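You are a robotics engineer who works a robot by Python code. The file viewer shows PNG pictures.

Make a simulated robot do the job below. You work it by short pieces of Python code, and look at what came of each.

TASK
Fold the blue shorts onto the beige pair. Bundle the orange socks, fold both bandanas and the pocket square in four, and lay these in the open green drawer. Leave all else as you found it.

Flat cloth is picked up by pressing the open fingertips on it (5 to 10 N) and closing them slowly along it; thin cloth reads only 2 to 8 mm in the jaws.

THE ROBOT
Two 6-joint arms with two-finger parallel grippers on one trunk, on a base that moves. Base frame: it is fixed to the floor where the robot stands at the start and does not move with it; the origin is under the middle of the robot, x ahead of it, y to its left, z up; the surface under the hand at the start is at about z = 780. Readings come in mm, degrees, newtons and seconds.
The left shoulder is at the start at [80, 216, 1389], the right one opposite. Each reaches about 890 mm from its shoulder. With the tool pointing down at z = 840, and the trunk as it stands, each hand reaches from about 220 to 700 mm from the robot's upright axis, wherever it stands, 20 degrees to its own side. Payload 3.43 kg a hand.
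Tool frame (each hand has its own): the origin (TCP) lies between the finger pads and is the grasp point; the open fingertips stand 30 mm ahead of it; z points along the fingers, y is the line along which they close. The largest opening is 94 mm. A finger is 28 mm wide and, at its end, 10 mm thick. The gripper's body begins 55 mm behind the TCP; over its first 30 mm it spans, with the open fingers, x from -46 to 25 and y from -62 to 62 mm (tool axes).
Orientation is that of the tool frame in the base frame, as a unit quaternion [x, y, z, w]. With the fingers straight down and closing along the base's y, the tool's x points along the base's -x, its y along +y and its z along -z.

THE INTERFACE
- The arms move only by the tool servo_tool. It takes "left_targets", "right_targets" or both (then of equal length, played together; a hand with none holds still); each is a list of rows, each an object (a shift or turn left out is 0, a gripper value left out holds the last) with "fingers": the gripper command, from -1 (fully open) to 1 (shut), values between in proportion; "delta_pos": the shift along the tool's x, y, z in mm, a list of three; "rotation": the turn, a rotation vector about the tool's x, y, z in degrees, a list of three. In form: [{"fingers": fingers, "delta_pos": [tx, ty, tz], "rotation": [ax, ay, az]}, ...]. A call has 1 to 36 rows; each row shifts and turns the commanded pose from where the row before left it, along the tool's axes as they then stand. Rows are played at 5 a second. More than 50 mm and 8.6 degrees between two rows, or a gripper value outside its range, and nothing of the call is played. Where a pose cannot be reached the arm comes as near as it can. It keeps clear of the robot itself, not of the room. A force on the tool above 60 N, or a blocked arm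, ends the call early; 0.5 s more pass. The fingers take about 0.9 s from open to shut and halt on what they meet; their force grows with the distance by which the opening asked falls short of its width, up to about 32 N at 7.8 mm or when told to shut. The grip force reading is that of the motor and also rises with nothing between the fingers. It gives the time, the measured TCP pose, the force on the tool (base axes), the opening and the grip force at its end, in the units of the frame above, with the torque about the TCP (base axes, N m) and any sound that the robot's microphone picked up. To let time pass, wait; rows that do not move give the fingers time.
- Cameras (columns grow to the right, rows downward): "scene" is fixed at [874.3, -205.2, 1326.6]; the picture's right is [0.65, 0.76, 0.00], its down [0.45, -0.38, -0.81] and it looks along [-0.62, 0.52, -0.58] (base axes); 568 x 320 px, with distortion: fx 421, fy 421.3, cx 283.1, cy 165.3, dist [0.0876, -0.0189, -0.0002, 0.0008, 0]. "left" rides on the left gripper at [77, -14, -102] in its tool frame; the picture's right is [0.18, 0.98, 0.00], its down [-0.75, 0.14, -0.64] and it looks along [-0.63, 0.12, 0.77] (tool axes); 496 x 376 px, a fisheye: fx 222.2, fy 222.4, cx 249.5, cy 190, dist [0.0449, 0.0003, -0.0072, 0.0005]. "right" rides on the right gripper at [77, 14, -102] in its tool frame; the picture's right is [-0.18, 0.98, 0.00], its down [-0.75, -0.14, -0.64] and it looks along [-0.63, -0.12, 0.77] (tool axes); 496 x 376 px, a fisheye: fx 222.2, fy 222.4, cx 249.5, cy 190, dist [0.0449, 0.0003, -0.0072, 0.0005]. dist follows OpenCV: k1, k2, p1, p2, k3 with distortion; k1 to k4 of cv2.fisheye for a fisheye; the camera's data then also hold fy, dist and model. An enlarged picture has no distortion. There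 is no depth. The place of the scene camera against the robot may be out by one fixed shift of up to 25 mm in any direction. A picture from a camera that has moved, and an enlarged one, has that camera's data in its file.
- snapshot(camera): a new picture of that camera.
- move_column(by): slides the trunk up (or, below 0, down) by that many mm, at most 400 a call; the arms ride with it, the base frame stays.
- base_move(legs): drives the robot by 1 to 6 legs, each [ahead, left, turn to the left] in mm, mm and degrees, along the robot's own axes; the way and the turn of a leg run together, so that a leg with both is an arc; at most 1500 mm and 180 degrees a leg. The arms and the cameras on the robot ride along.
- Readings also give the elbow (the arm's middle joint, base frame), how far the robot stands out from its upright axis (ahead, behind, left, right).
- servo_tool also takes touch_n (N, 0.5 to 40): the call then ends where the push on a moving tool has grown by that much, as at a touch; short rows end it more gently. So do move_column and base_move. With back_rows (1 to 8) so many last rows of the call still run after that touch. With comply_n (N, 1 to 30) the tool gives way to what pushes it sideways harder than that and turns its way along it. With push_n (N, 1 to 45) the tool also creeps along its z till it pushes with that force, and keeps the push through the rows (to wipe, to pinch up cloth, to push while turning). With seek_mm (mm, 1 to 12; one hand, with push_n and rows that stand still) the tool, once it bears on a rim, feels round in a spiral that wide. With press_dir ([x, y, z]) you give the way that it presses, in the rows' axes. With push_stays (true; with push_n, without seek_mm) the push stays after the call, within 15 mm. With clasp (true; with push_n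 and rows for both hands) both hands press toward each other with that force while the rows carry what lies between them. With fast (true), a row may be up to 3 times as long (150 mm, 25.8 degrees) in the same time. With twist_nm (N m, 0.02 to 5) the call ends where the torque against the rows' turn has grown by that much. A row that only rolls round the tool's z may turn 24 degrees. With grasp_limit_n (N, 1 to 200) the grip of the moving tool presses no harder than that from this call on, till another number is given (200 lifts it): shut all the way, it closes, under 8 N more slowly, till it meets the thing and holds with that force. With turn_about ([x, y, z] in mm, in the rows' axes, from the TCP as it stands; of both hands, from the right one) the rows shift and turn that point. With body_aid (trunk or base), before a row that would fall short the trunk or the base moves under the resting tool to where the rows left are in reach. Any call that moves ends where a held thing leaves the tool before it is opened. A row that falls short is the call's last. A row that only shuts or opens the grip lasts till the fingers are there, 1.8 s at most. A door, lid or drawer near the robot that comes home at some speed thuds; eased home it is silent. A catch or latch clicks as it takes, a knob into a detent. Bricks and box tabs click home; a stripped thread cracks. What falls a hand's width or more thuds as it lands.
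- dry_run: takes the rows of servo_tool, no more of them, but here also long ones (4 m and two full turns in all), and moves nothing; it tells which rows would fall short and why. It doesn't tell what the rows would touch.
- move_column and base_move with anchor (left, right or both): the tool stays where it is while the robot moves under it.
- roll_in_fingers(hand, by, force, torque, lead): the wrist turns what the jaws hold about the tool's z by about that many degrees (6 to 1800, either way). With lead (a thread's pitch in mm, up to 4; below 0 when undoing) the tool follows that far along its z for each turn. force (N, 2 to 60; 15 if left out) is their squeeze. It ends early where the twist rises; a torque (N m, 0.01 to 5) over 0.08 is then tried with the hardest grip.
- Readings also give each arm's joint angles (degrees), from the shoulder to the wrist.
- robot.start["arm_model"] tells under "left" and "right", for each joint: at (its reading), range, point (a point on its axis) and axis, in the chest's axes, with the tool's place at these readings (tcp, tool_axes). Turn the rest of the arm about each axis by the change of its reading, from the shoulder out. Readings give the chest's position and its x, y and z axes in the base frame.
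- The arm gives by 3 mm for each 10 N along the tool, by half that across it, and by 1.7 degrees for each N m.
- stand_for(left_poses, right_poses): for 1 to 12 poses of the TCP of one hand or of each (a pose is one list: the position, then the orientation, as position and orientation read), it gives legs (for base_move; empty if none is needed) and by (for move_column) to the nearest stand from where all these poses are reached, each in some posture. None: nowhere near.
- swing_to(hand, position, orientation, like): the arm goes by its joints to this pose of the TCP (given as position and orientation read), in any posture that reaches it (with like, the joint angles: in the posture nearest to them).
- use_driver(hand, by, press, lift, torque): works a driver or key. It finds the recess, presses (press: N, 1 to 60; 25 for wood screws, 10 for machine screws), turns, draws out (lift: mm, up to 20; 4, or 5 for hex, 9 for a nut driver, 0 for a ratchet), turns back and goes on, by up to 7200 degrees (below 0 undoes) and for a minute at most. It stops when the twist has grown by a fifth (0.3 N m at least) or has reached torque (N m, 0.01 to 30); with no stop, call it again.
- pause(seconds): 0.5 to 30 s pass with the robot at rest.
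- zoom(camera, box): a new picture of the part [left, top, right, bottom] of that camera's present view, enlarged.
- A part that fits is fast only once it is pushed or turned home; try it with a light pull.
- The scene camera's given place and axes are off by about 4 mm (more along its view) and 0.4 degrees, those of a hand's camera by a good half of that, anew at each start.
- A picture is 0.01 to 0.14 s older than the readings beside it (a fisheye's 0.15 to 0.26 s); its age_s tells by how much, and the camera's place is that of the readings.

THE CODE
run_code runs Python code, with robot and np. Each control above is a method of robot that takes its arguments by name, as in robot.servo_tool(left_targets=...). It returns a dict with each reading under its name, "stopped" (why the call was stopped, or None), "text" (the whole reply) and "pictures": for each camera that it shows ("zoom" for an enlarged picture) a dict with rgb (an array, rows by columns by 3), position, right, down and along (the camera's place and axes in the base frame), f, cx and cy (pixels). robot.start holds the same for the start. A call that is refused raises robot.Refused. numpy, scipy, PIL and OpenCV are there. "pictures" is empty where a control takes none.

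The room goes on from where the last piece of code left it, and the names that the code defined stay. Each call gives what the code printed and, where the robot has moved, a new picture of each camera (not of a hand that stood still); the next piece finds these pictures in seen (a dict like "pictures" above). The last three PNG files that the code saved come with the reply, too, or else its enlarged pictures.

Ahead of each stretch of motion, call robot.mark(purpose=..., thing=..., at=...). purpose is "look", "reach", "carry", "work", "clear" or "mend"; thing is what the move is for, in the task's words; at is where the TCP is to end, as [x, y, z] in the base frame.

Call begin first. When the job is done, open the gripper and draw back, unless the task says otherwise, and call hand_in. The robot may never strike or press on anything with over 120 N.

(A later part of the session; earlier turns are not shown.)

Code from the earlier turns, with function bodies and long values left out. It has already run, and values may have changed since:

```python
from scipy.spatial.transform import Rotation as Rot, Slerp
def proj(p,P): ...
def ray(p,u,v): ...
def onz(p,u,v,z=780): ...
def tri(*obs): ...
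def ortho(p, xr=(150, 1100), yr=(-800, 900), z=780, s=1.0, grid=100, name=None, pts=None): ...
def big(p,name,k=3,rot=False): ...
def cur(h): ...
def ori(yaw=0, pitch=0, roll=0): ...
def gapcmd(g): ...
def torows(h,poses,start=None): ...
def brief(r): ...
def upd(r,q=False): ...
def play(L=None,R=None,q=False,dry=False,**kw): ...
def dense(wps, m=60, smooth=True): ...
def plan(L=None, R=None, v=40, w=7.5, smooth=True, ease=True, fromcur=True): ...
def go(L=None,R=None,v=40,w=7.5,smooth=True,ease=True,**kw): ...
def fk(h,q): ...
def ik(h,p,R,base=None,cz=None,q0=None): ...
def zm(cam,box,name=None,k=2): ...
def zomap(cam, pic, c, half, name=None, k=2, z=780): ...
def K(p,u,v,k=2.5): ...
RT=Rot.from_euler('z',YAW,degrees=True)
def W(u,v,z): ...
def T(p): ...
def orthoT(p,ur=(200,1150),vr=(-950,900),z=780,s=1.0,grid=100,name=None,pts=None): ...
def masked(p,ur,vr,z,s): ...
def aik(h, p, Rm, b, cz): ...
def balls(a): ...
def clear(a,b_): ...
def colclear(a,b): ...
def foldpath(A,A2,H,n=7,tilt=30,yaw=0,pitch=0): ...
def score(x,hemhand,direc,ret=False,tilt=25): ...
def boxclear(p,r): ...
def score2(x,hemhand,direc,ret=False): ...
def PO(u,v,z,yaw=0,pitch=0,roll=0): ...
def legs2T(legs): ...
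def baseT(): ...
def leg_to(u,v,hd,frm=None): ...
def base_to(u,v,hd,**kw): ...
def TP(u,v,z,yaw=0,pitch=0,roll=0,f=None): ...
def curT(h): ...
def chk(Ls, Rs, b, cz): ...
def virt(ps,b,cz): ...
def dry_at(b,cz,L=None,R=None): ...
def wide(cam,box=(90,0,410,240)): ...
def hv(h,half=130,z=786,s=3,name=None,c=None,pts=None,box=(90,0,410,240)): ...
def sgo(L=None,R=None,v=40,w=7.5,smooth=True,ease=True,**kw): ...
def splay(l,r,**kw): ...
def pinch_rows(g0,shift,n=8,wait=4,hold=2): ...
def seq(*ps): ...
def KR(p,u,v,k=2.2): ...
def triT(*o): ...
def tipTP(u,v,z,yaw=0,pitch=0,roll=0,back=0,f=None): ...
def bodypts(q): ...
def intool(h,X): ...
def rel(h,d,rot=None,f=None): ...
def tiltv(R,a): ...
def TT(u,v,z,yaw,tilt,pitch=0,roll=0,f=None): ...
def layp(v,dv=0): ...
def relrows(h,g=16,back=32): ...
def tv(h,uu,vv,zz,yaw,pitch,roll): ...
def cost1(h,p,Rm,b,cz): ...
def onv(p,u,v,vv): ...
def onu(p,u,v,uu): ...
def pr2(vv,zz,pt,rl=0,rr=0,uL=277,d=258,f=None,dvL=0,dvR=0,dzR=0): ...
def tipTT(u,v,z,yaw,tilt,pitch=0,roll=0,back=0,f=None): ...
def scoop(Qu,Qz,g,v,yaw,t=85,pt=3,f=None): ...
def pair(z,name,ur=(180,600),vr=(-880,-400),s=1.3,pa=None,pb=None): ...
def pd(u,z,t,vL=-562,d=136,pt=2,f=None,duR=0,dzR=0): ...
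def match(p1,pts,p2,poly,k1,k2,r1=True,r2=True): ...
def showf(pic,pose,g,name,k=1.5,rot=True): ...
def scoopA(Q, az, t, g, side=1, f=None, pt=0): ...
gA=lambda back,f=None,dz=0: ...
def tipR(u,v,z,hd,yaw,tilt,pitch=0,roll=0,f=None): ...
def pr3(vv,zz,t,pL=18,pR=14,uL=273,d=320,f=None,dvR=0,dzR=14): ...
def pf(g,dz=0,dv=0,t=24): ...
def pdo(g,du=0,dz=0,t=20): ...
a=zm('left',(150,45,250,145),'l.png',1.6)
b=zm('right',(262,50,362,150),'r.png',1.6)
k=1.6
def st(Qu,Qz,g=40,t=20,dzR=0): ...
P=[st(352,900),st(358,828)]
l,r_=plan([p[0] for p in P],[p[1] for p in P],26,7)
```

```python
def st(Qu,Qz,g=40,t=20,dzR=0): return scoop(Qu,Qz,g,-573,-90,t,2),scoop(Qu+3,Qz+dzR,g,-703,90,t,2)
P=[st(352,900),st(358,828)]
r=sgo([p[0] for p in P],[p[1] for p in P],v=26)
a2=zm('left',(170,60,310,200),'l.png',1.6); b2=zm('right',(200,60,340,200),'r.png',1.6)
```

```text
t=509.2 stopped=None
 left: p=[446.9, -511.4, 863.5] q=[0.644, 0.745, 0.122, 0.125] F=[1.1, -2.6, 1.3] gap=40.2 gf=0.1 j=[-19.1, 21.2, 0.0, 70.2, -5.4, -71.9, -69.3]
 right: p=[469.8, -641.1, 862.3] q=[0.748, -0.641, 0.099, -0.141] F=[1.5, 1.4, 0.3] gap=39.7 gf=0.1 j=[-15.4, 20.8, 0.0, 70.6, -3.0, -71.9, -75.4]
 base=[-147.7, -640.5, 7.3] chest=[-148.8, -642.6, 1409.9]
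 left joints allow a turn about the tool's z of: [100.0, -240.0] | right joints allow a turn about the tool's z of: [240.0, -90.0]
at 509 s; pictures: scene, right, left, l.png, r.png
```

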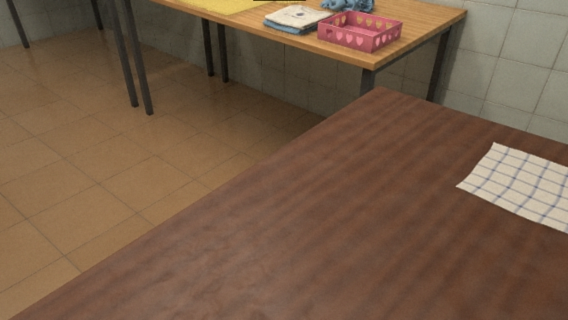

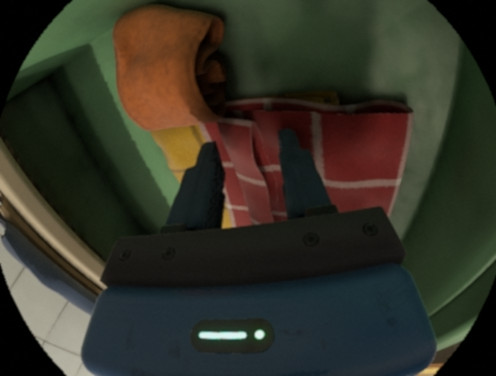

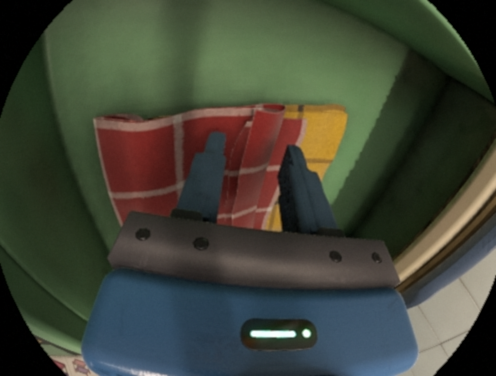

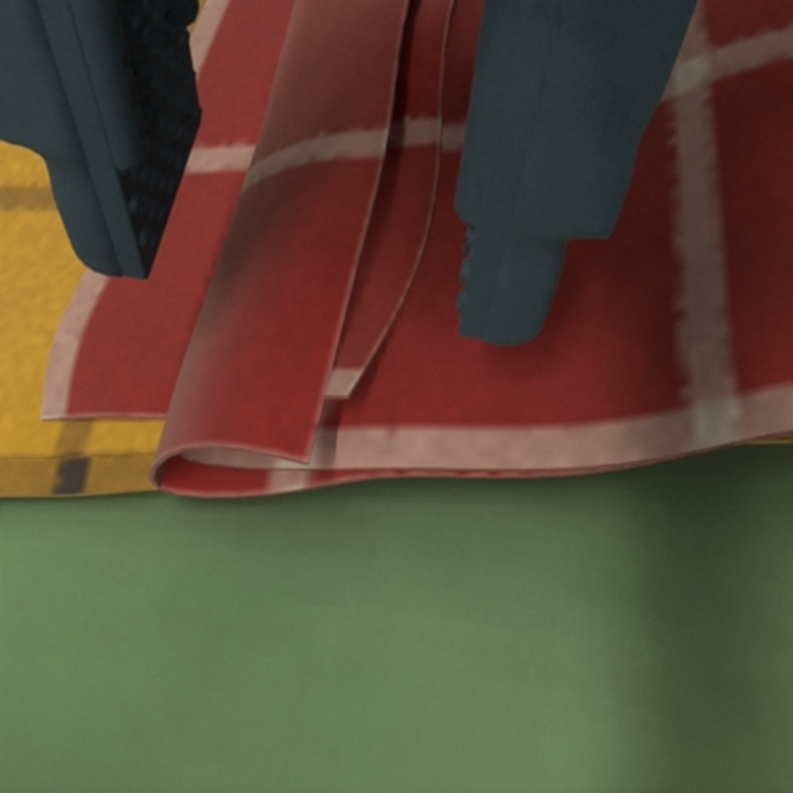

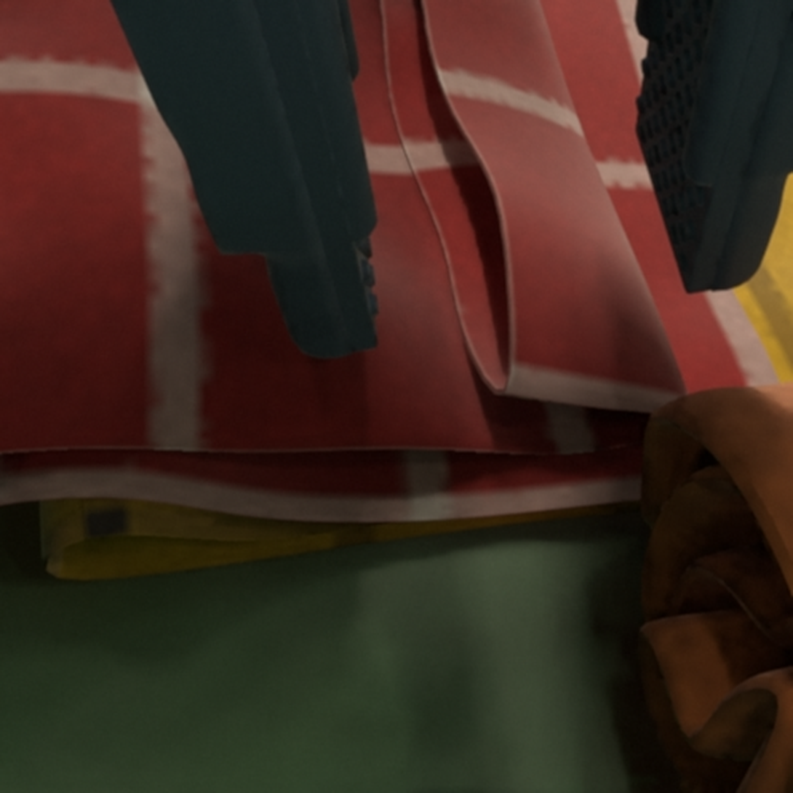

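```python
k=1.6
print('L inner corner',triT(KR(a,358,545,k),KR(a2,348,398,k)),'outer corner',triT(KR(a,337,603,k),KR(a2,307,463,k)))
print('L inner edge stripe',triT(KR(a,397,282,k),KR(a2,440,132,k),KR(b,472,88,k)),'L layer stripe end',triT(KR(a,624,582,k),KR(a2,717,425,k)))
print('L layer first stripe',triT(KR(a,347,575,k),KR(a2,323,445,k)),'tail corner',triT(KR(a,122,541,k),KR(a2,41,419,k)))
print('R crease end',triT(KR(b,526,548,k),KR(b2,502,393,k)),'R inner edge stripe',triT(KR(b,481,317,k),KR(b2,409,156,k),KR(a,389,56,k)))
print('R layer stripe end',triT(KR(b,294,602,k),KR(b2,176,449,k)),'R first stripe end',triT(KR(b,570,582,k),KR(b2,573,452,k)))
```

```text
L inner corner (array([ 379. , -558. ,  815.3]), array([0.4, 0.4])) outer corner (array([ 382.1, -547.4,  817.6]), array([0.4, 0.4]))
L inner edge stripe (array([ 373.2, -611.4,  809.3]), array([1.1, 0.6, 1.1])) L layer stripe end (array([ 328.7, -554.3,  818.9]), array([0.4, 0.4]))
L layer first stripe (array([ 384.7, -554.4,  807.4]), array([0.1, 0.1])) tail corner (array([ 439.2, -558.3,  803.7]), array([0.4, 0.4]))
R crease end (array([ 379.6, -718.7,  818.6]), array([0.4, 0.4])) R inner edge stripe (array([ 375.2, -669.5,  809.1]), array([0.8, 0.9, 1.5]))
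R layer stripe end (array([ 335.8, -725.5,  820.3]), array([0.1, 0.1])) R first stripe end (array([ 394. , -722.6,  806.7]), array([0.2, 0.2]))
at 509 s; pictures: none, as the robot has not moved
```

```python
Qs=[(362,822),(366,815.5),(373,812.5),(381,812),(389,812.5),(397,814),(405,816),(413,818),(421,819),(428,821),(433,825),(434,835),(432,852)]
P=[st(*q) for q in Qs]
r=splay([p[0] for p in P],[p[1] for p in P])
a2=zm('left',(130,40,330,240),'l.png',1.4); b2=zm('right',(180,40,380,240),'r.png',1.4)
```

```text
t=512.2 stopped=None
 left: p=[520.1, -500.9, 886.9] q=[0.647, 0.743, 0.118, 0.126] F=[3.1, -0.5, 1.1] gap=40.2 gf=0.1 j=[-16.3, 35.6, 0.0, 50.9, -3.9, -66.9, -72.4]
 right: p=[542.2, -631.3, 887.5] q=[0.747, -0.641, 0.1, -0.143] F=[1.9, -1.0, 2.3] gap=39.7 gf=0.1 j=[-13.4, 34.7, 0.0, 52.4, -2.5, -67.1, -77.3]
 base=[-147.7, -640.5, 7.3] chest=[-149.5, -642.8, 1409.9]
 left joints allow a turn about the tool's z of: [100.0, -240.0] | right joints allow a turn about the tool's z of: [250.0, -90.0]
at 512 s; pictures: scene, right, left, l.png, r.png
```

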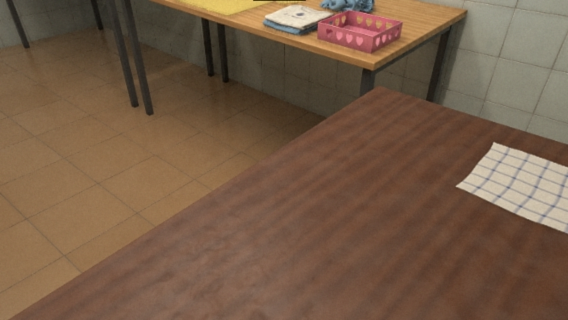

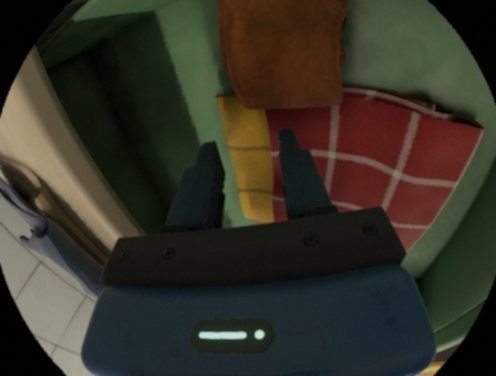

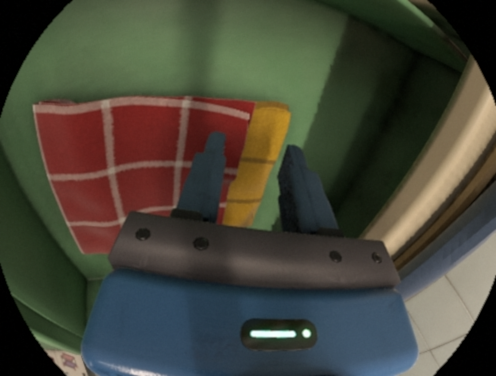

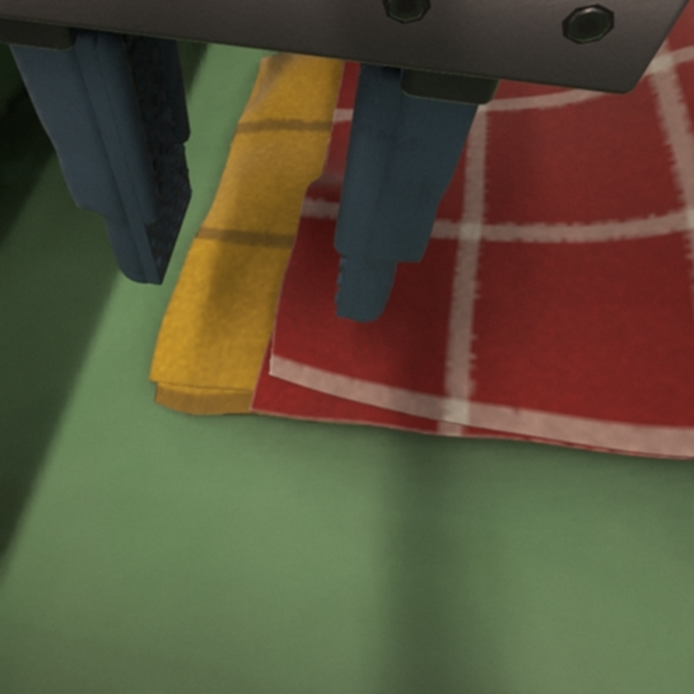

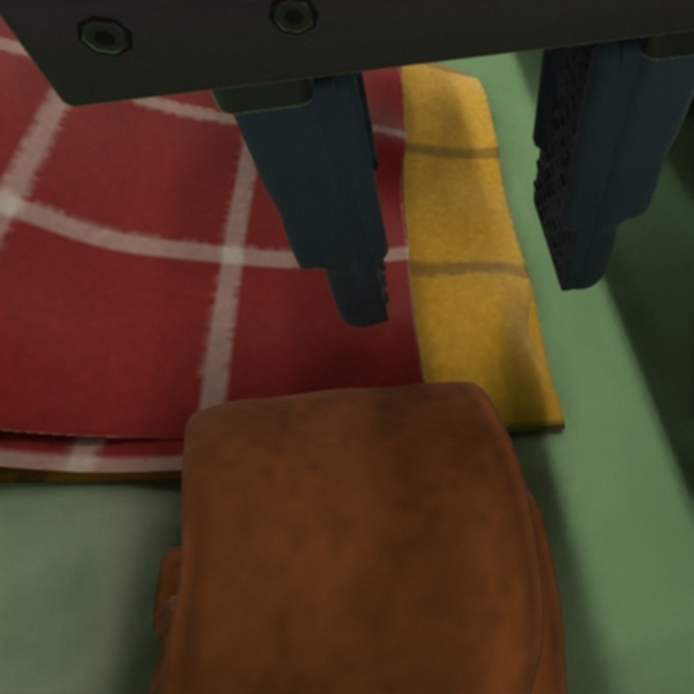

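```python
robot.mark(purpose='clear',thing='red bandana',at=[float(x) for x in W(330,-572,1025)])
P=[pd(440,905,22,vL=-572),pd(400,970,27,vL=-568),pd(350,1005,32,vL=-560,d=160)]
r=sgo([p[0] for p in P],[p[1] for p in P],v=34)
a=zm('left',(120,20,330,230),'l.png',1.4); b=zm('right',(180,0,390,210),'r.png',1.4)
pl=robot.snapshot(camera='left')['pictures']['left']; pr=robot.snapshot(camera='right')['pictures']['right']
pair(812,'f.png',ur=(230,540),vr=(-820,-480),s=1.8)
pair(150,'base.png',ur=(-500,300),vr=(-1100,-100),s=0.55,pa=pl,pb=pr); print(baseT())
```

```text
t=514.1 stopped=None
 left: p=[413.2, -503.0, 1029.2] q=[0.629, 0.726, 0.199, 0.194] F=[2.9, 0.5, -0.9] gap=40.2 gf=0.1 j=[-20.7, 13.9, 0.0, 107.8, -9.4, -90.7, -71.5]
 right: p=[437.7, -663.1, 1029.8] q=[0.733, -0.621, 0.167, -0.221] F=[2.9, 0.0, 1.5] gap=39.7 gf=0.0 j=[-15.5, 12.9, 0.0, 109.5, -5.5, -90.6, -78.0]
 base=[-147.7, -640.5, 7.3] chest=[-148.6, -642.5, 1409.9]
 left joints allow a turn about the tool's z of: [100.0, -240.0] | right joints allow a turn about the tool's z of: [250.0, -90.0]
[-240.7 -611.6   -1.2]
at 514 s; pictures: scene, right, left, r.png, f.png, base.png
```

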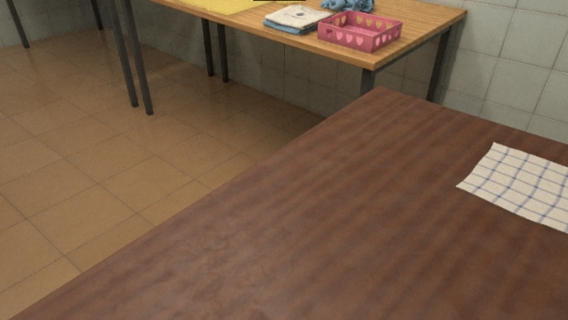

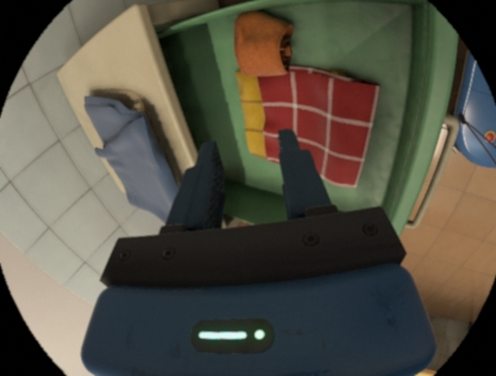

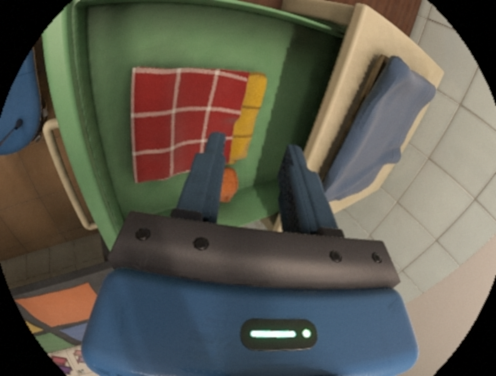

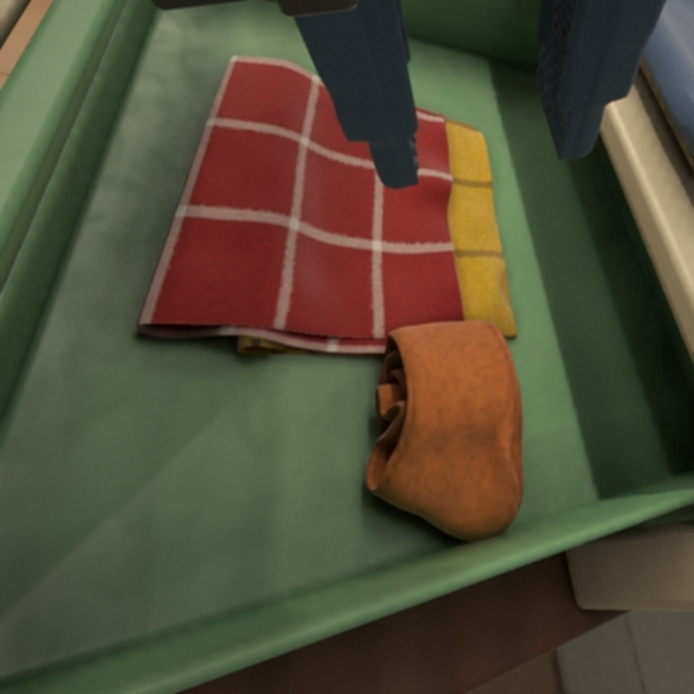

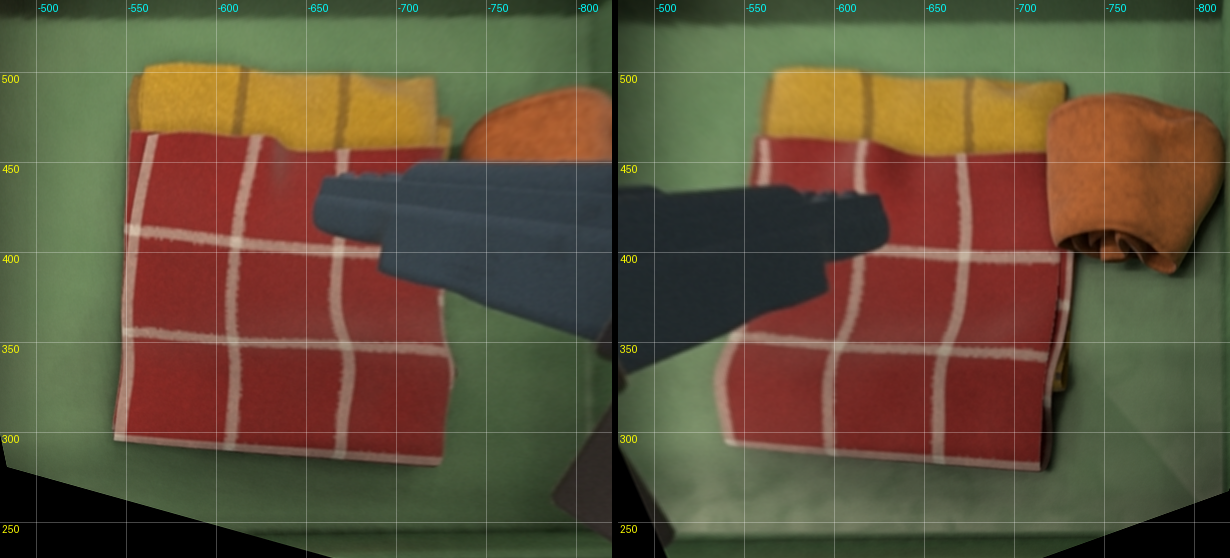

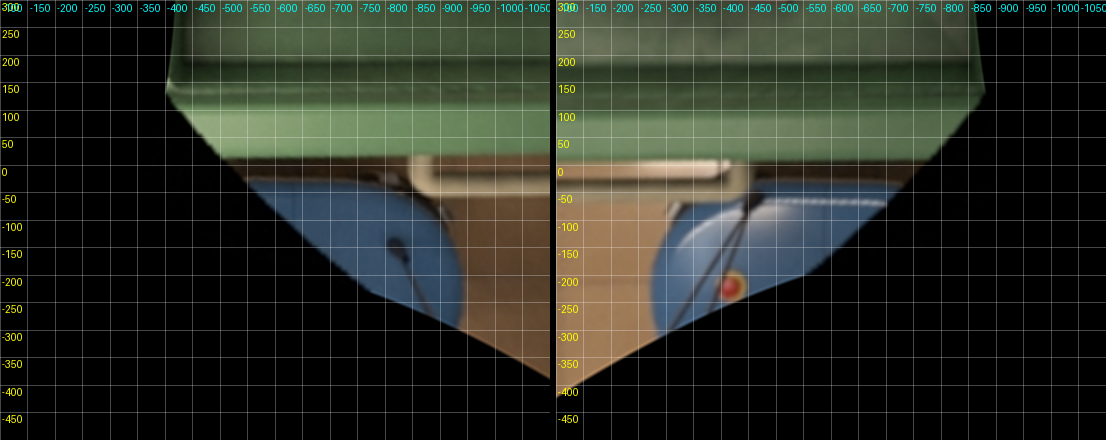

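```python
def mar(h,pose,b,cz):
    return cost1(h,RT.inv().apply(pose[0]),(RT.inv()*pose[1]).as_matrix(),b,cz)
def ps(vv,zz,t,pL=6,pR=6,uL=280,d=168,f=None,dvR=0,dzR=0):
    return tipR(uL,vv,zz,90,-90,t,pL,f=f),tipR(uL+d,vv+dvR,zz+dzR,90,90,t,pR,f=f)
v0=400
path=[ps(v0,900,34),ps(v0-75,860,40),ps(v0-170,792,46)]
sc_=[scoop(286,745,50,v0-127,-90,80,0),scoop(225,770,50,v0-127,-90,78,0)]
res=[]
for hd in (20,30,40,50,60):
  for ub in (-250,-200,-150,-100,-50,0):
    for vb in (-250,-200,-150,-100,-50,0,50,100,150):
      for cz in (1310,1360,1410):
        b=(ub,vb,hd); m=1e9; cl=1e9
        for l,r_ in path:
            m1,a1=mar('left',l,b,cz); m2,a2_=mar('right',r_,b,cz); m=min(m,m1,m2)
            if m<0: break
            cl=min(cl,clear(a1,a2_))
        if m<0: continue
        for s_ in sc_:
            m1,a1=mar('left',s_,b,cz); m=min(m,m1,colclear(a1,b)/3)
        res.append((round(min(m,cl),1),round(m,1),round(cl),b,cz))
res.sort(key=lambda x:-x[0])
for x in res[:12]: print(x)
chk([TT(758,605,811,-90,0,4)],[TT(758,437,811,90,0,4)],(120,330,10),1310)
dry_at((120,330,10),1310,[TT(758,605,811,-90,0,4)],[TT(758,437,811,90,0,4)])
```

```text
(np.float64(6.2), np.float64(6.2), 53, (0, -200, 50), 1310)
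(np.float64(5.0), np.float64(5.0), 53, (0, -250, 60), 1310)
(np.float64(4.8), np.float64(4.8), 20, (-100, -100, 40), 1310)
(np.float64(4.7), np.float64(4.7), 10, (-100, -50, 30), 1310)
(np.float64(3.9), np.float64(3.9), 32, (-50, -100, 40), 1310)
(np.float64(3.9), np.float64(3.9), 36, (-50, -100, 40), 1360)
(np.float64(3.9), np.float64(3.9), 53, (0, -150, 50), 1310)
(np.float64(3.9), np.float64(3.9), 53, (0, -150, 50), 1360)
(np.float64(3.9), np.float64(3.9), 53, (0, -200, 60), 1310)
(np.float64(3.6), np.float64(3.6), 41, (-50, -150, 50), 1310)
(np.float64(3.6), np.float64(3.6), 43, (-50, -150, 50), 1360)
(np.float64(3.5), np.float64(3.5), 21, (-50, -50, 30), 1310)
L [758. 605. 811.] [-4. 52. 31. 84.] vio 0 R [758. 437. 811.] [19. 51. 33. 83.] vio 0 arm-arm 42 col 169 box 606
every row is in reach
at 514 s; pictures: scene
```

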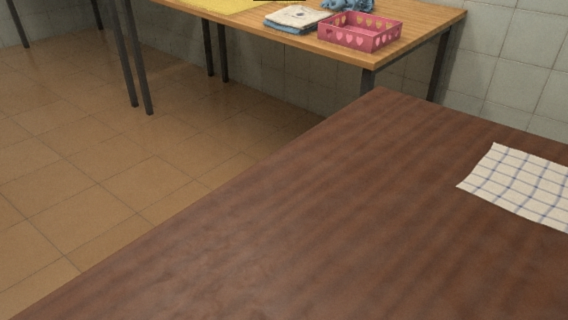

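```python
robot.mark(purpose='reach',thing='pocket square',at=[float(x) for x in W(758,605,815)])
legs=[leg_to(-130,-150,0),leg_to(115,335,10,frm=(-130,-150,0))]
r=upd(robot.base_move(legs=legs)); print(baseT())
r=upd(robot.move_column(by=-100),q=True); print(curT('left'),curT('right'))
pl=robot.snapshot(camera='left')['pictures']['left']; pr=robot.snapshot(camera='right')['pictures']['right']
pair(781,'f.png',ur=(620,900),vr=(380,660),s=2.2,pa=pl,pb=pr)
s0=zm('scene',(440,130,568,250)); orthoT(s0,(620,900),(380,660),z=781,s=2.2,grid=20,name='s2.png')
```

```text
t=519.8 stopped=None
 left: p=[581.0, 590.9, 1030.1] q=[0.554, 0.785, 0.218, 0.172] F=[3.0, 0.3, -0.2] gap=40.2 gf=0.0 j=[-20.8, 14.0, 0.0, 107.7, -9.5, -90.8, -71.4]
 right: p=[636.8, 439.1, 1030.3] q=[0.792, -0.544, 0.143, -0.237] F=[1.8, 0.3, 0.3] gap=39.7 gf=0.0 j=[-15.5, 12.9, 0.0, 109.5, -5.5, -90.8, -78.1]
 base=[58.5, 347.1, 19.1] chest=[57.9, 341.6, 1409.9]
[109.2 334.6  10.6]
[662.8 500.6 930.2] [695.3 342.3 931.1]
at 522 s; pictures: scene, right, left, f.png, s2.png
```

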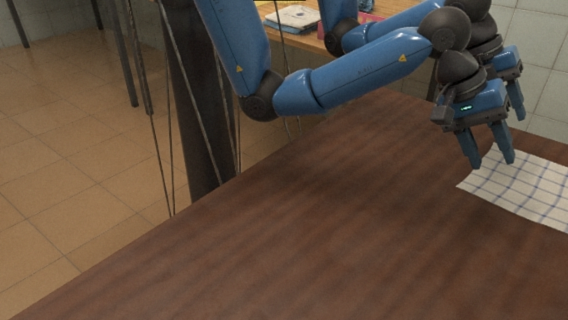

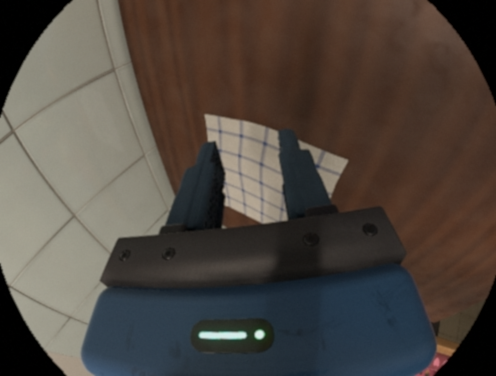

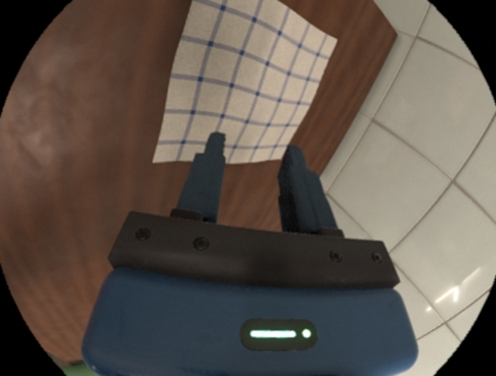

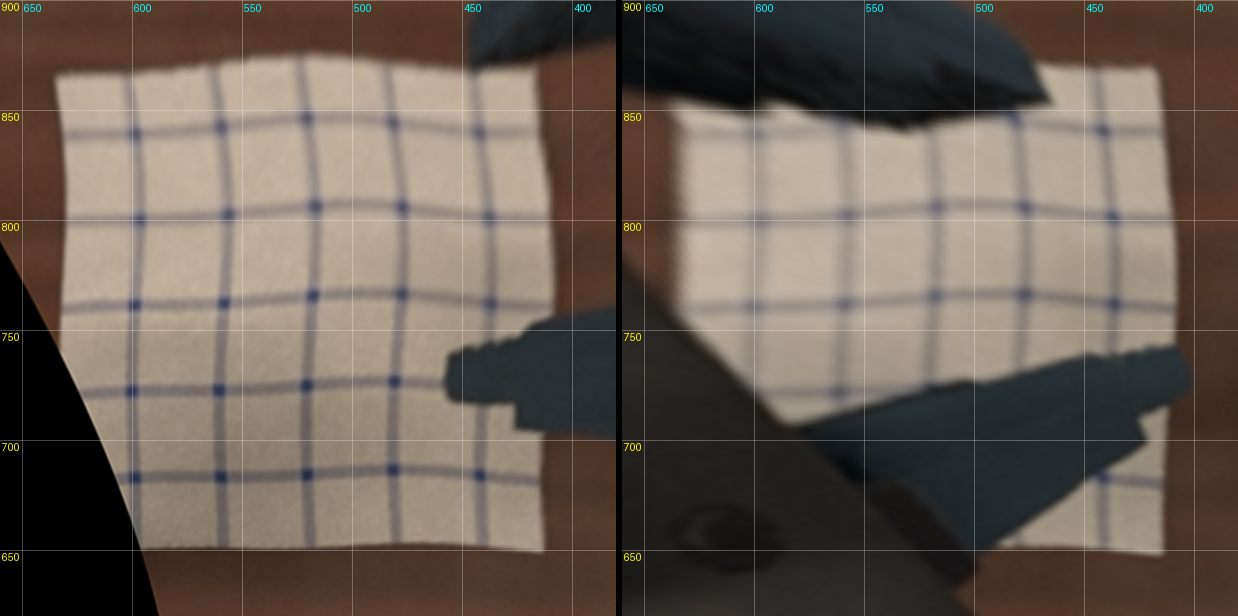

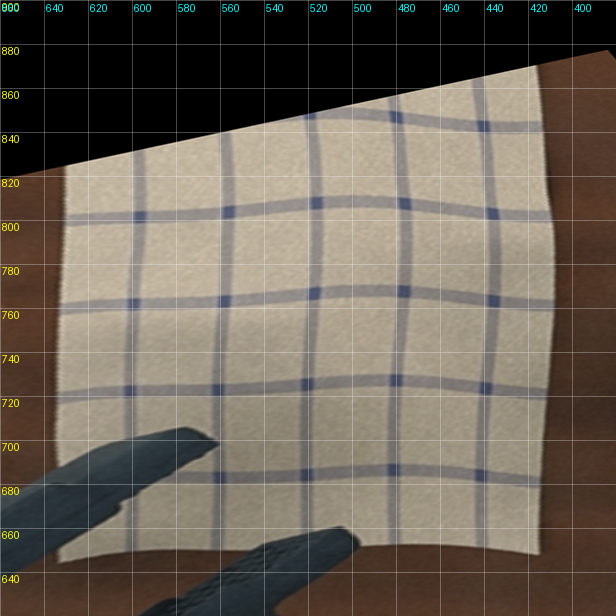

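```python
L=[TT(740,595,885,-88,14,3,f=gapcmd(42)),TT(757,609,845,-90,0,2),TT(757,609,818,-90,0,2)]
R=[TT(750,420,885,92,14,3,f=gapcmd(42)),TT(759.5,434,845,90,0,2),TT(759.5,434,818,90,0,2)]
r=sgo(L,R,v=28)
r=upd(robot.servo_tool(left_targets=pinch_rows(42,0,n=6,wait=3),right_targets=pinch_rows(42,0,n=6,wait=3),push_n=8))
a=zm('left',(170,50,330,210),'l.png',1.3); b=zm('right',(170,50,330,210),'r.png',1.3)
print(curT('left'),curT('right'))
```

```text
t=524.4 stopped=None
 left: p=[658.4, 714.5, 817.2] q=[0.653, 0.757, -0.01, 0.016] F=[0.2, -1.0, -1.2] gap=40.2 gf=0.1 j=[-5.1, 50.5, 0.0, 30.7, 2.2, -81.1, -95.9]
 right: p=[686.2, 540.8, 816.2] q=[0.757, -0.653, -0.014, -0.011] F=[2.0, 0.4, 1.5] gap=42.7 gf=0.1 j=[-18.1, 48.6, 0.0, 34.1, 1.8, -81.9, -61.6]
 base=[57.4, 342.5, 19.4] chest=[58.2, 344.5, 1309.8]
 left joints allow a turn about the tool's z of: [70.0, -260.0] | right joints allow a turn about the tool's z of: [230.0, -110.0]
t=529.3 stopped=None
 left: p=[659.8, 713.9, 811.6] q=[0.654, 0.756, -0.01, 0.011] F=[-0.9, -1.8, 7.9] gap=1.9 gf=28.6 j=[-5.3, 54.5, 0.0, 21.3, 1.8, -76.0, -95.9]
 right: p=[686.0, 540.8, 811.6] q=[0.757, -0.653, -0.014, -0.012] F=[1.7, -0.1, 8.8] gap=1.9 gf=28.3 j=[-18.1, 49.8, 0.0, 30.7, 1.9, -79.6, -61.6]
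 base=[57.4, 342.5, 19.4] chest=[56.0, 343.4, 1309.8]
 left joints allow a turn about the tool's z of: [70.0, -260.0] | right joints allow a turn about the tool's z of: [230.0, -110.0]
[758.1 608.5 811.6] [758.4 433.5 811.6]
at 529 s; pictures: scene, right, left, l.png, r.png
```

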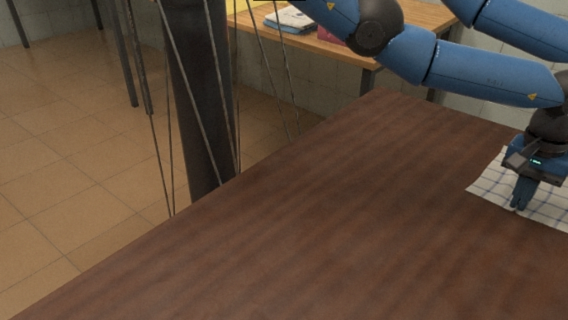

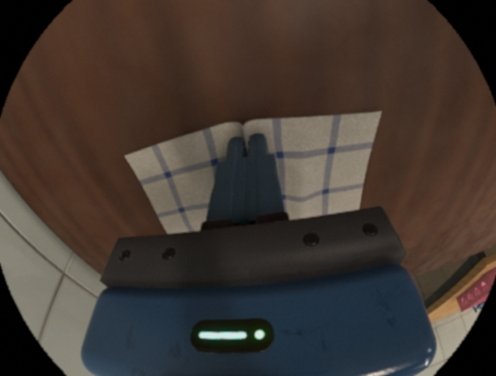

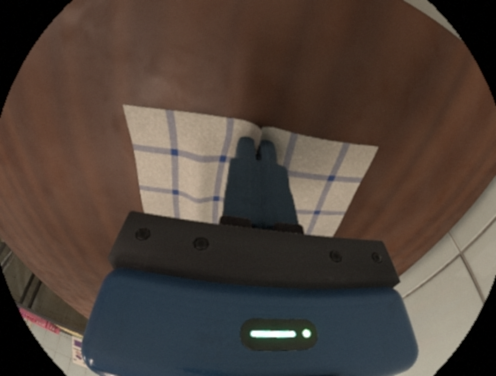

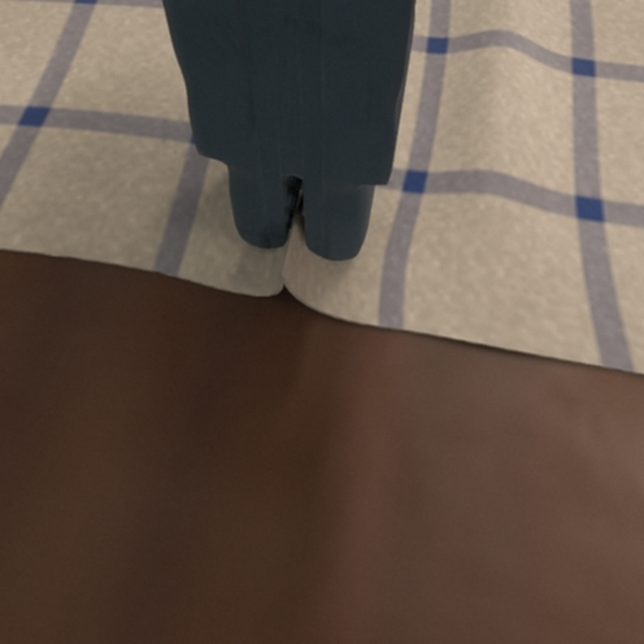

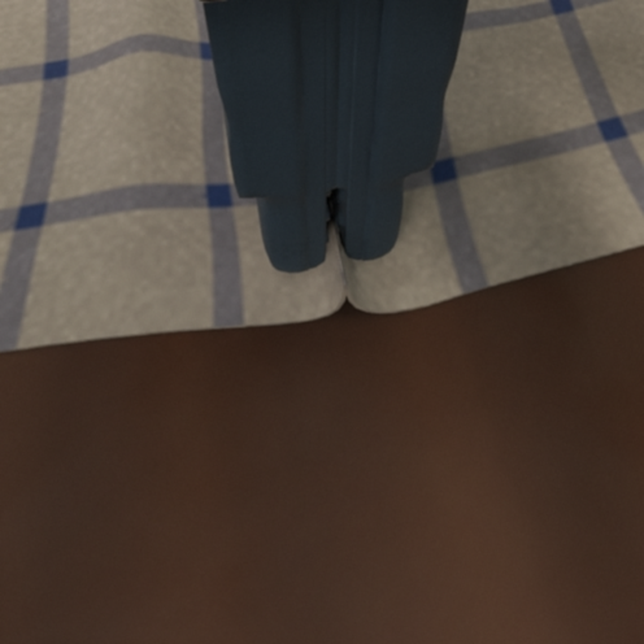

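```python
def ps(vv,zz,t,pL=3,pR=3,uL=281,d=175,f=None,dvR=0,dzR=0):
    return tipR(uL,vv,zz,90,-90,t,pL,f=f),tipR(uL+d,vv+dvR,zz+dzR,90,90,t,pR,f=f)
bQ=(0,-195,50); S=ps(395,935,30)
Lv,Rv=virt([S[0]],bQ,1310)[0],virt([S[1]],bQ,1310)[0]; print(T(Lv[0]),T(Rv[0]))
def midp(a,b,s,dz=0): 
    from scipy.spatial.transform import Slerp
    return (a[0]*(1-s)+b[0]*s+[0,0,dz],Slerp([0,1],Rot.concatenate([a[1],b[1]]))(s),None)
def pairp(c,hd,t,d=175):
    e=np.array([-np.sin(np.radians(hd)),np.cos(np.radians(hd))])*d/2
    return tipR(c[0]+e[0],c[1]+e[1],c[2],hd,-90,t,3),tipR(c[0]-e[0],c[1]-e[1],c[2],hd,90,t,3)
cE=(T(Lv[0]+Lv[1].apply([0,0,30]))+T(Rv[0]+Rv[1].apply([0,0,30])))/2; hE=90-50+baseT()[2]; print(cE,hE)
W_=[pairp((758,521,820),0,2),pairp((752,521,905),3,14),pairp(((752+cE[0])/2,(521+cE[1])/2,930),hE/2,24),pairp(cE,hE,30)]
robot.mark(purpose='work',thing='pocket square',at=[float(x) for x in S[0][0]])
r=sgo([p[0] for p in W_],[p[1] for p in W_],v=22,w=6)
a=zm('left',(150,30,370,250),'l.png',1.3); b=zm('right',(130,30,350,250),'r.png',1.3)
```

```text
[686.9 600.3 960.7] [825.1 488.  960.7]
[765.5  555.75 934.8 ] 50.9
t=532.9 stopped=None
 left: p=[589.4, 695.3, 955.5] q=[0.258, 0.93, 0.241, 0.097] F=[4.7, -0.4, -0.8] gap=1.9 gf=28.2 j=[-14.3, 23.4, 0.0, 99.3, -22.2, -100.6, -44.4]
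 right: p=[744.1, 605.6, 956.6] q=[0.933, -0.248, 0.043, -0.256] F=[0.5, 1.3, 1.5] gap=1.9 gf=28.0 j=[-15.6, 46.7, 0.0, 58.2, 15.3, -78.9, -115.0]
 base=[57.4, 342.5, 19.4] chest=[58.3, 344.3, 1309.8]
 left joints allow a turn about the tool's z of: [120.0, -210.0] | right joints allow a turn about the tool's z of: [280.0, -50.0]
at 533 s; pictures: scene, right, left, l.png, r.png
```

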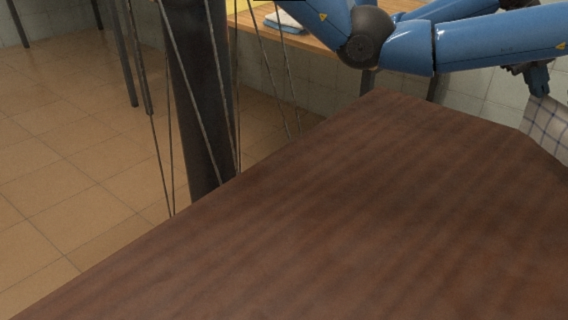

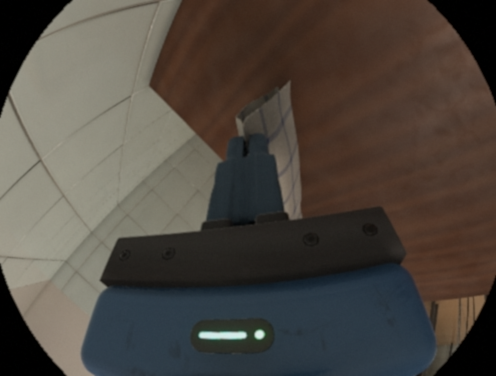

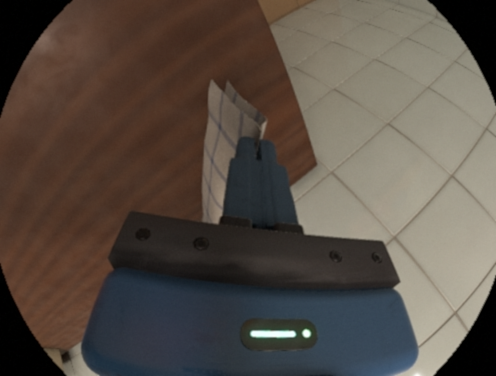

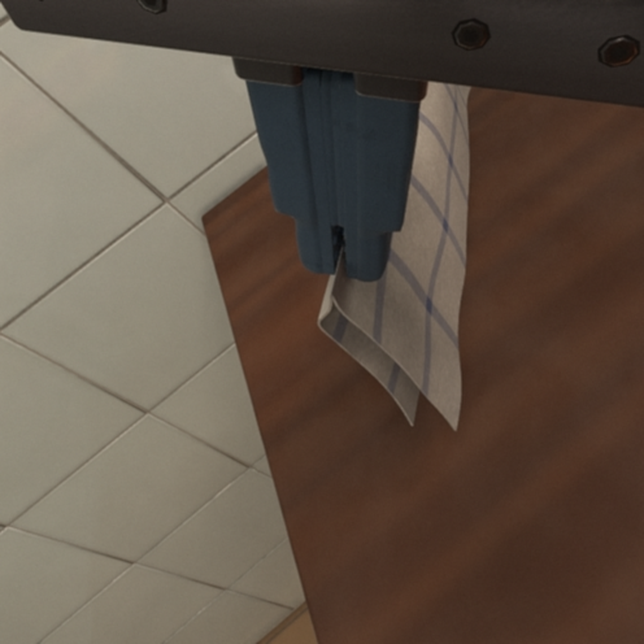

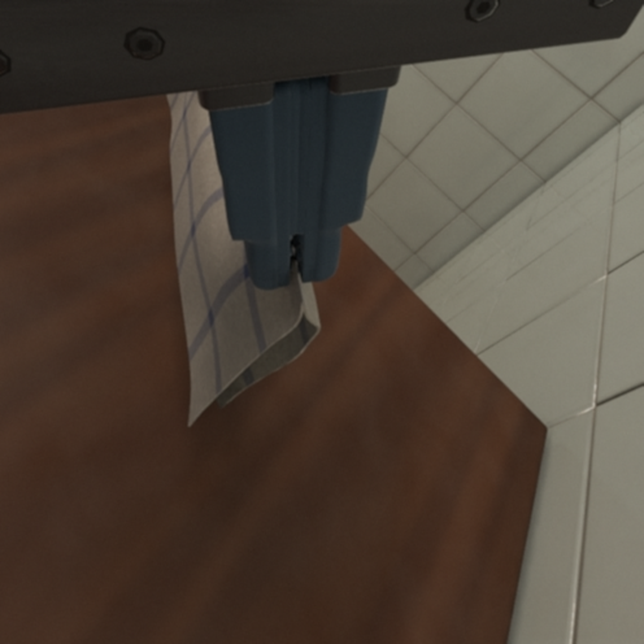

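```python
r=base_to(*bQ); print(curT('left'),curT('right'))
P=[ps(392,905,32),ps(375,882,34),ps(318,862,39),ps(262,826,43),ps(222,795,46)]
l,r_=plan([p[0] for p in P],[p[1] for p in P],20,7); t_=play(l,r_,dry=True)['text']
if 'every row' in t_:
    r=sgo([p[0] for p in P],[p[1] for p in P],v=18)
    s1=zm('scene',(200,100,400,240),'s.png',1.6)
    a=zm('left',(150,30,370,250),'l.png',1.3); b=zm('right',(130,30,350,250),'r.png',1.3)
```

```text
t=537.4 stopped=None
 left: p=[207.6, 400.8, 955.9] q=[-0.073, 0.963, 0.26, 0.008] F=[5.0, 2.0, -0.7] gap=1.9 gf=28.9 j=[-14.3, 23.4, 0.0, 99.4, -22.2, -100.6, -44.6]
 right: p=[384.0, 431.6, 956.5] q=[0.962, 0.086, -0.048, -0.255] F=[-0.9, 0.0, 0.8] gap=1.9 gf=28.5 j=[-15.6, 46.7, 0.0, 58.2, 15.3, -78.8, -115.1]
 base=[27.5, -208.8, 59.0] chest=[25.5, -209.1, 1309.8]
baseT [  -3.7 -210.6   50.5]
[264.6 365.7 955.9] [443.6 370.1 956.5]
every row is in reach
t=541.3 stopped=None
 left: p=[246.6, 239.6, 815.7] q=[-0.058, 0.919, 0.391, -0.002] F=[3.4, 2.5, -0.1] gap=1.9 gf=27.8 j=[-41.1, 5.9, 0.0, 91.6, -44.5, -85.2, -11.9]
 right: p=[422.9, 266.7, 815.3] q=[0.917, 0.079, -0.054, -0.388] F=[0.3, 2.3, 1.6] gap=1.9 gf=28.0 j=[-2.3, 11.1, 0.0, 84.9, 32.6, -62.3, -135.2]
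 base=[27.5, -208.8, 59.0] chest=[25.5, -208.6, 1309.8]
 left joints allow a turn about the tool's z of: [160.0, -180.0] | right joints allow a turn about the tool's z of: [300.0, -30.0]
at 541 s; pictures: scene, right, left, s.png, l.png, r.png
```

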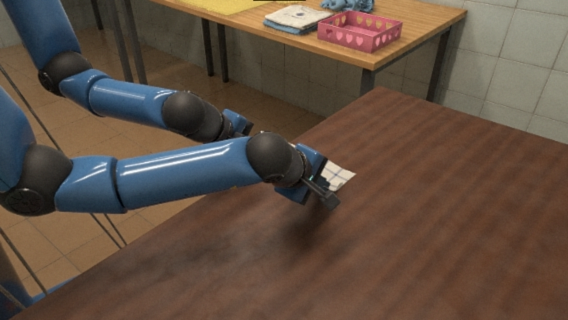

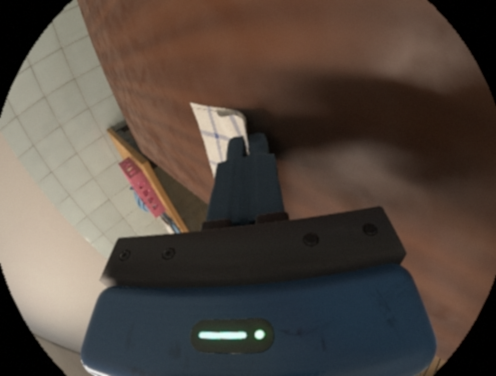

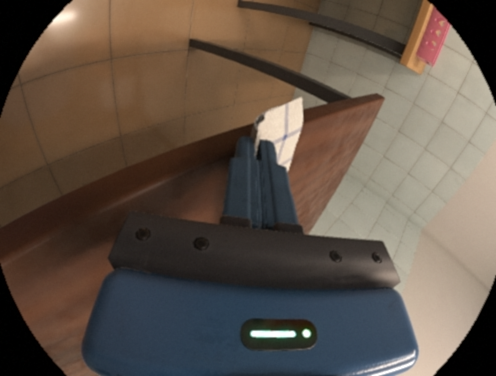

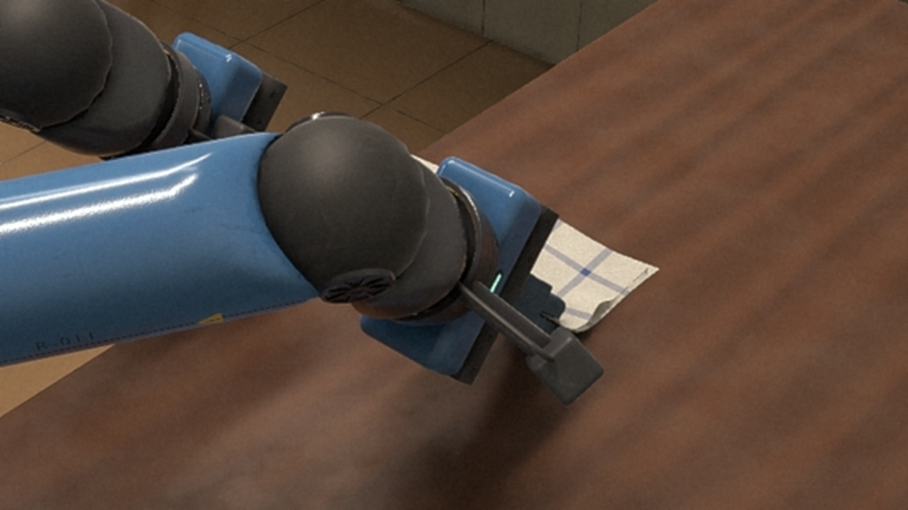

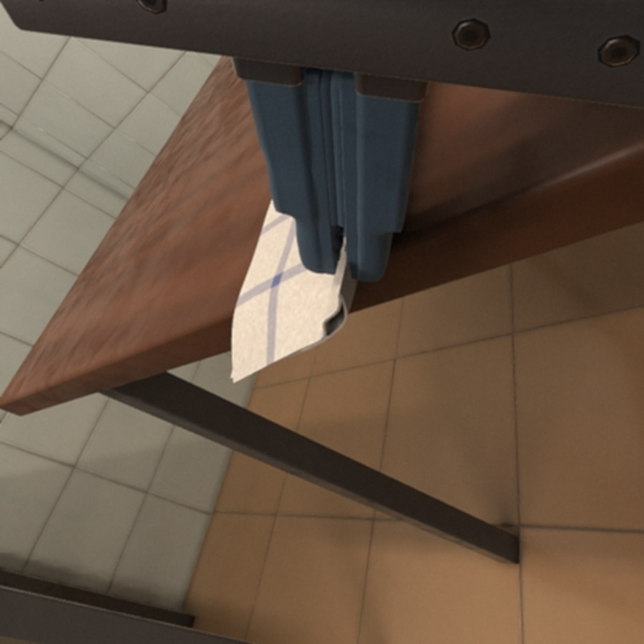

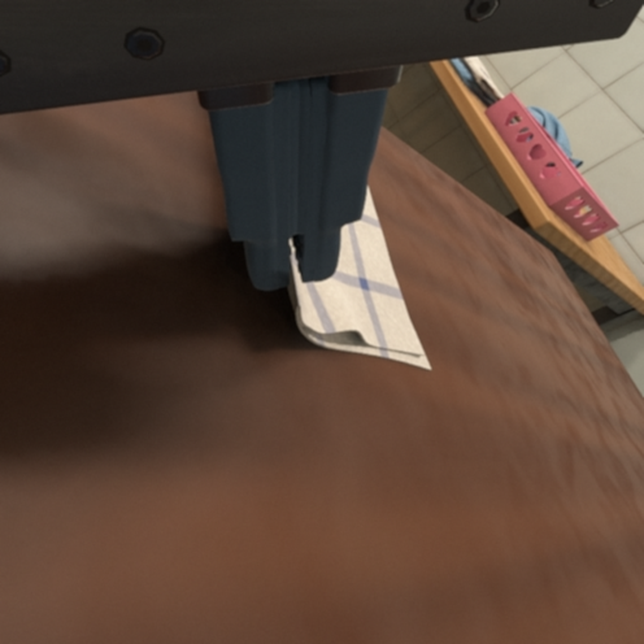

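```python
robot.mark(purpose='clear',thing='pocket square',at=[float(x) for x in W(281,180,845)])
r=splay(relrows('left',16,34),relrows('right',16,34),q=True)
robot.mark(purpose='reach',thing='pocket square',at=[float(x) for x in W(193,265,800)])
L=[tipR(250,210,860,55,-90,52,2,f=gapcmd(50)),tipR(218,250,830,15,-90,68,0),tipR(222,266,792,0,-90,78,0)]
R=[tipR(470,190,870,88,90,40,3),tipR(490,170,925,80,90,34,3),tipR(500,150,965,70,90,30,3)]
chk(L,R,baseT(),1310)
r=sgo(L,R,v=30,w=7.5)
s1=zm('scene',(230,110,390,220),'s.png',1.6); orthoT(s1,(230,520),(170,370),z=782,s=3,grid=20,name='s2.png')
a=zm('left',(170,40,330,200),'l.png',1.5)
```

```text
L [235.6 191.2 878.5] [-34.  -8. 114.  64.] vio 0 R [470.9 170.7 892.9] [ 0. 18. 95. 81.] vio 0 arm-arm 137 col 59 box 162
L [191.1 242.8 841.2] [  8. -12. 102.  48.] vio 0 R [488.6 153.2 949.8] [  0.  22. 102.  95.] vio 0 arm-arm 239 col 35 box 181
L [192.7 266.  798.2] [18. -0. 78. 66.] vio 0 R [496.4 135.4 990.9] [  1.  25. 108. 105.] vio 0 arm-arm 293 col 58 box 195
Traceback (most recent call last):
  File "code189", line 8, in <module>
    r=sgo(L,R,v=30,w=7.5)
  File "code25", line 3, in sgo
    l,r=plan(L,R,v,w,smooth,ease); return splay(l,r,**kw)
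                                          ~~~~~^^^^^^^^^^
  File "code25", line 11, in splay
    if 'every row is in reach' not in t: raise RuntimeError(t)
                                         ^^^^^^^^^^^^^^^^^^^^^
RuntimeError: left hand would fall short: row 13, 14 (row 13: joint 6 at its end (1 is at the shoulder); short by 18.0 mm and 7.0 degrees; another posture of the arm reaches the last pose; with body_aid the robot looks for a place from which the rows are in reach)
at 543 s; pictures: scene, right, left
```

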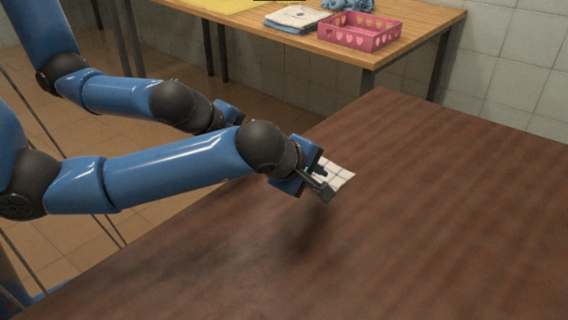

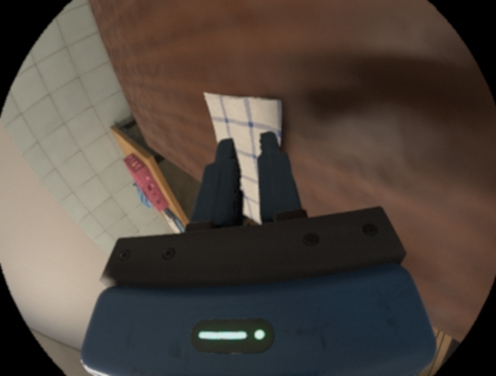

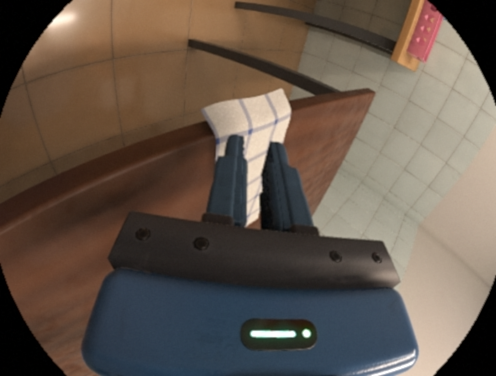

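```python
L=[tipR(250,212,865,62,-35,50,0,f=gapcmd(50)),tipR(218,250,840,25,40,63,0),tipR(222,266,792,0,90,78,0)]
r=sgo(L,R,v=30,w=8)
s1=zm('scene',(230,110,390,220),'s.png',1.6); orthoT(s1,(230,520),(170,370),z=782,s=3,grid=20,name='s2.png')
a=zm('left',(170,40,330,200),'l.png',1.5)
```

```text
t=548.1 stopped=None
 left: p=[150.9, 290.9, 798.6] q=[0.589, -0.505, 0.414, -0.476] F=[2.5, 2.7, -1.2] gap=50.0 gf=0.1 j=[17.3, -6.3, 0.0, 83.8, 82.5, -66.2, -8.2]
 right: p=[470.1, 207.0, 991.5] q=[0.961, -0.09, 0.0, -0.261] F=[1.3, 2.7, 2.3] gap=15.9 gf=0.1 j=[-0.5, 19.3, 0.0, 113.6, 12.7, -104.8, -103.5]
 base=[27.5, -208.8, 59.0] chest=[25.4, -208.5, 1309.8]
 left joints allow a turn about the tool's z of: [160.0, -180.0] | right joints allow a turn about the tool's z of: [270.0, -60.0]
at 548 s; pictures: scene, right, left, s.png, s2.png, l.png
```

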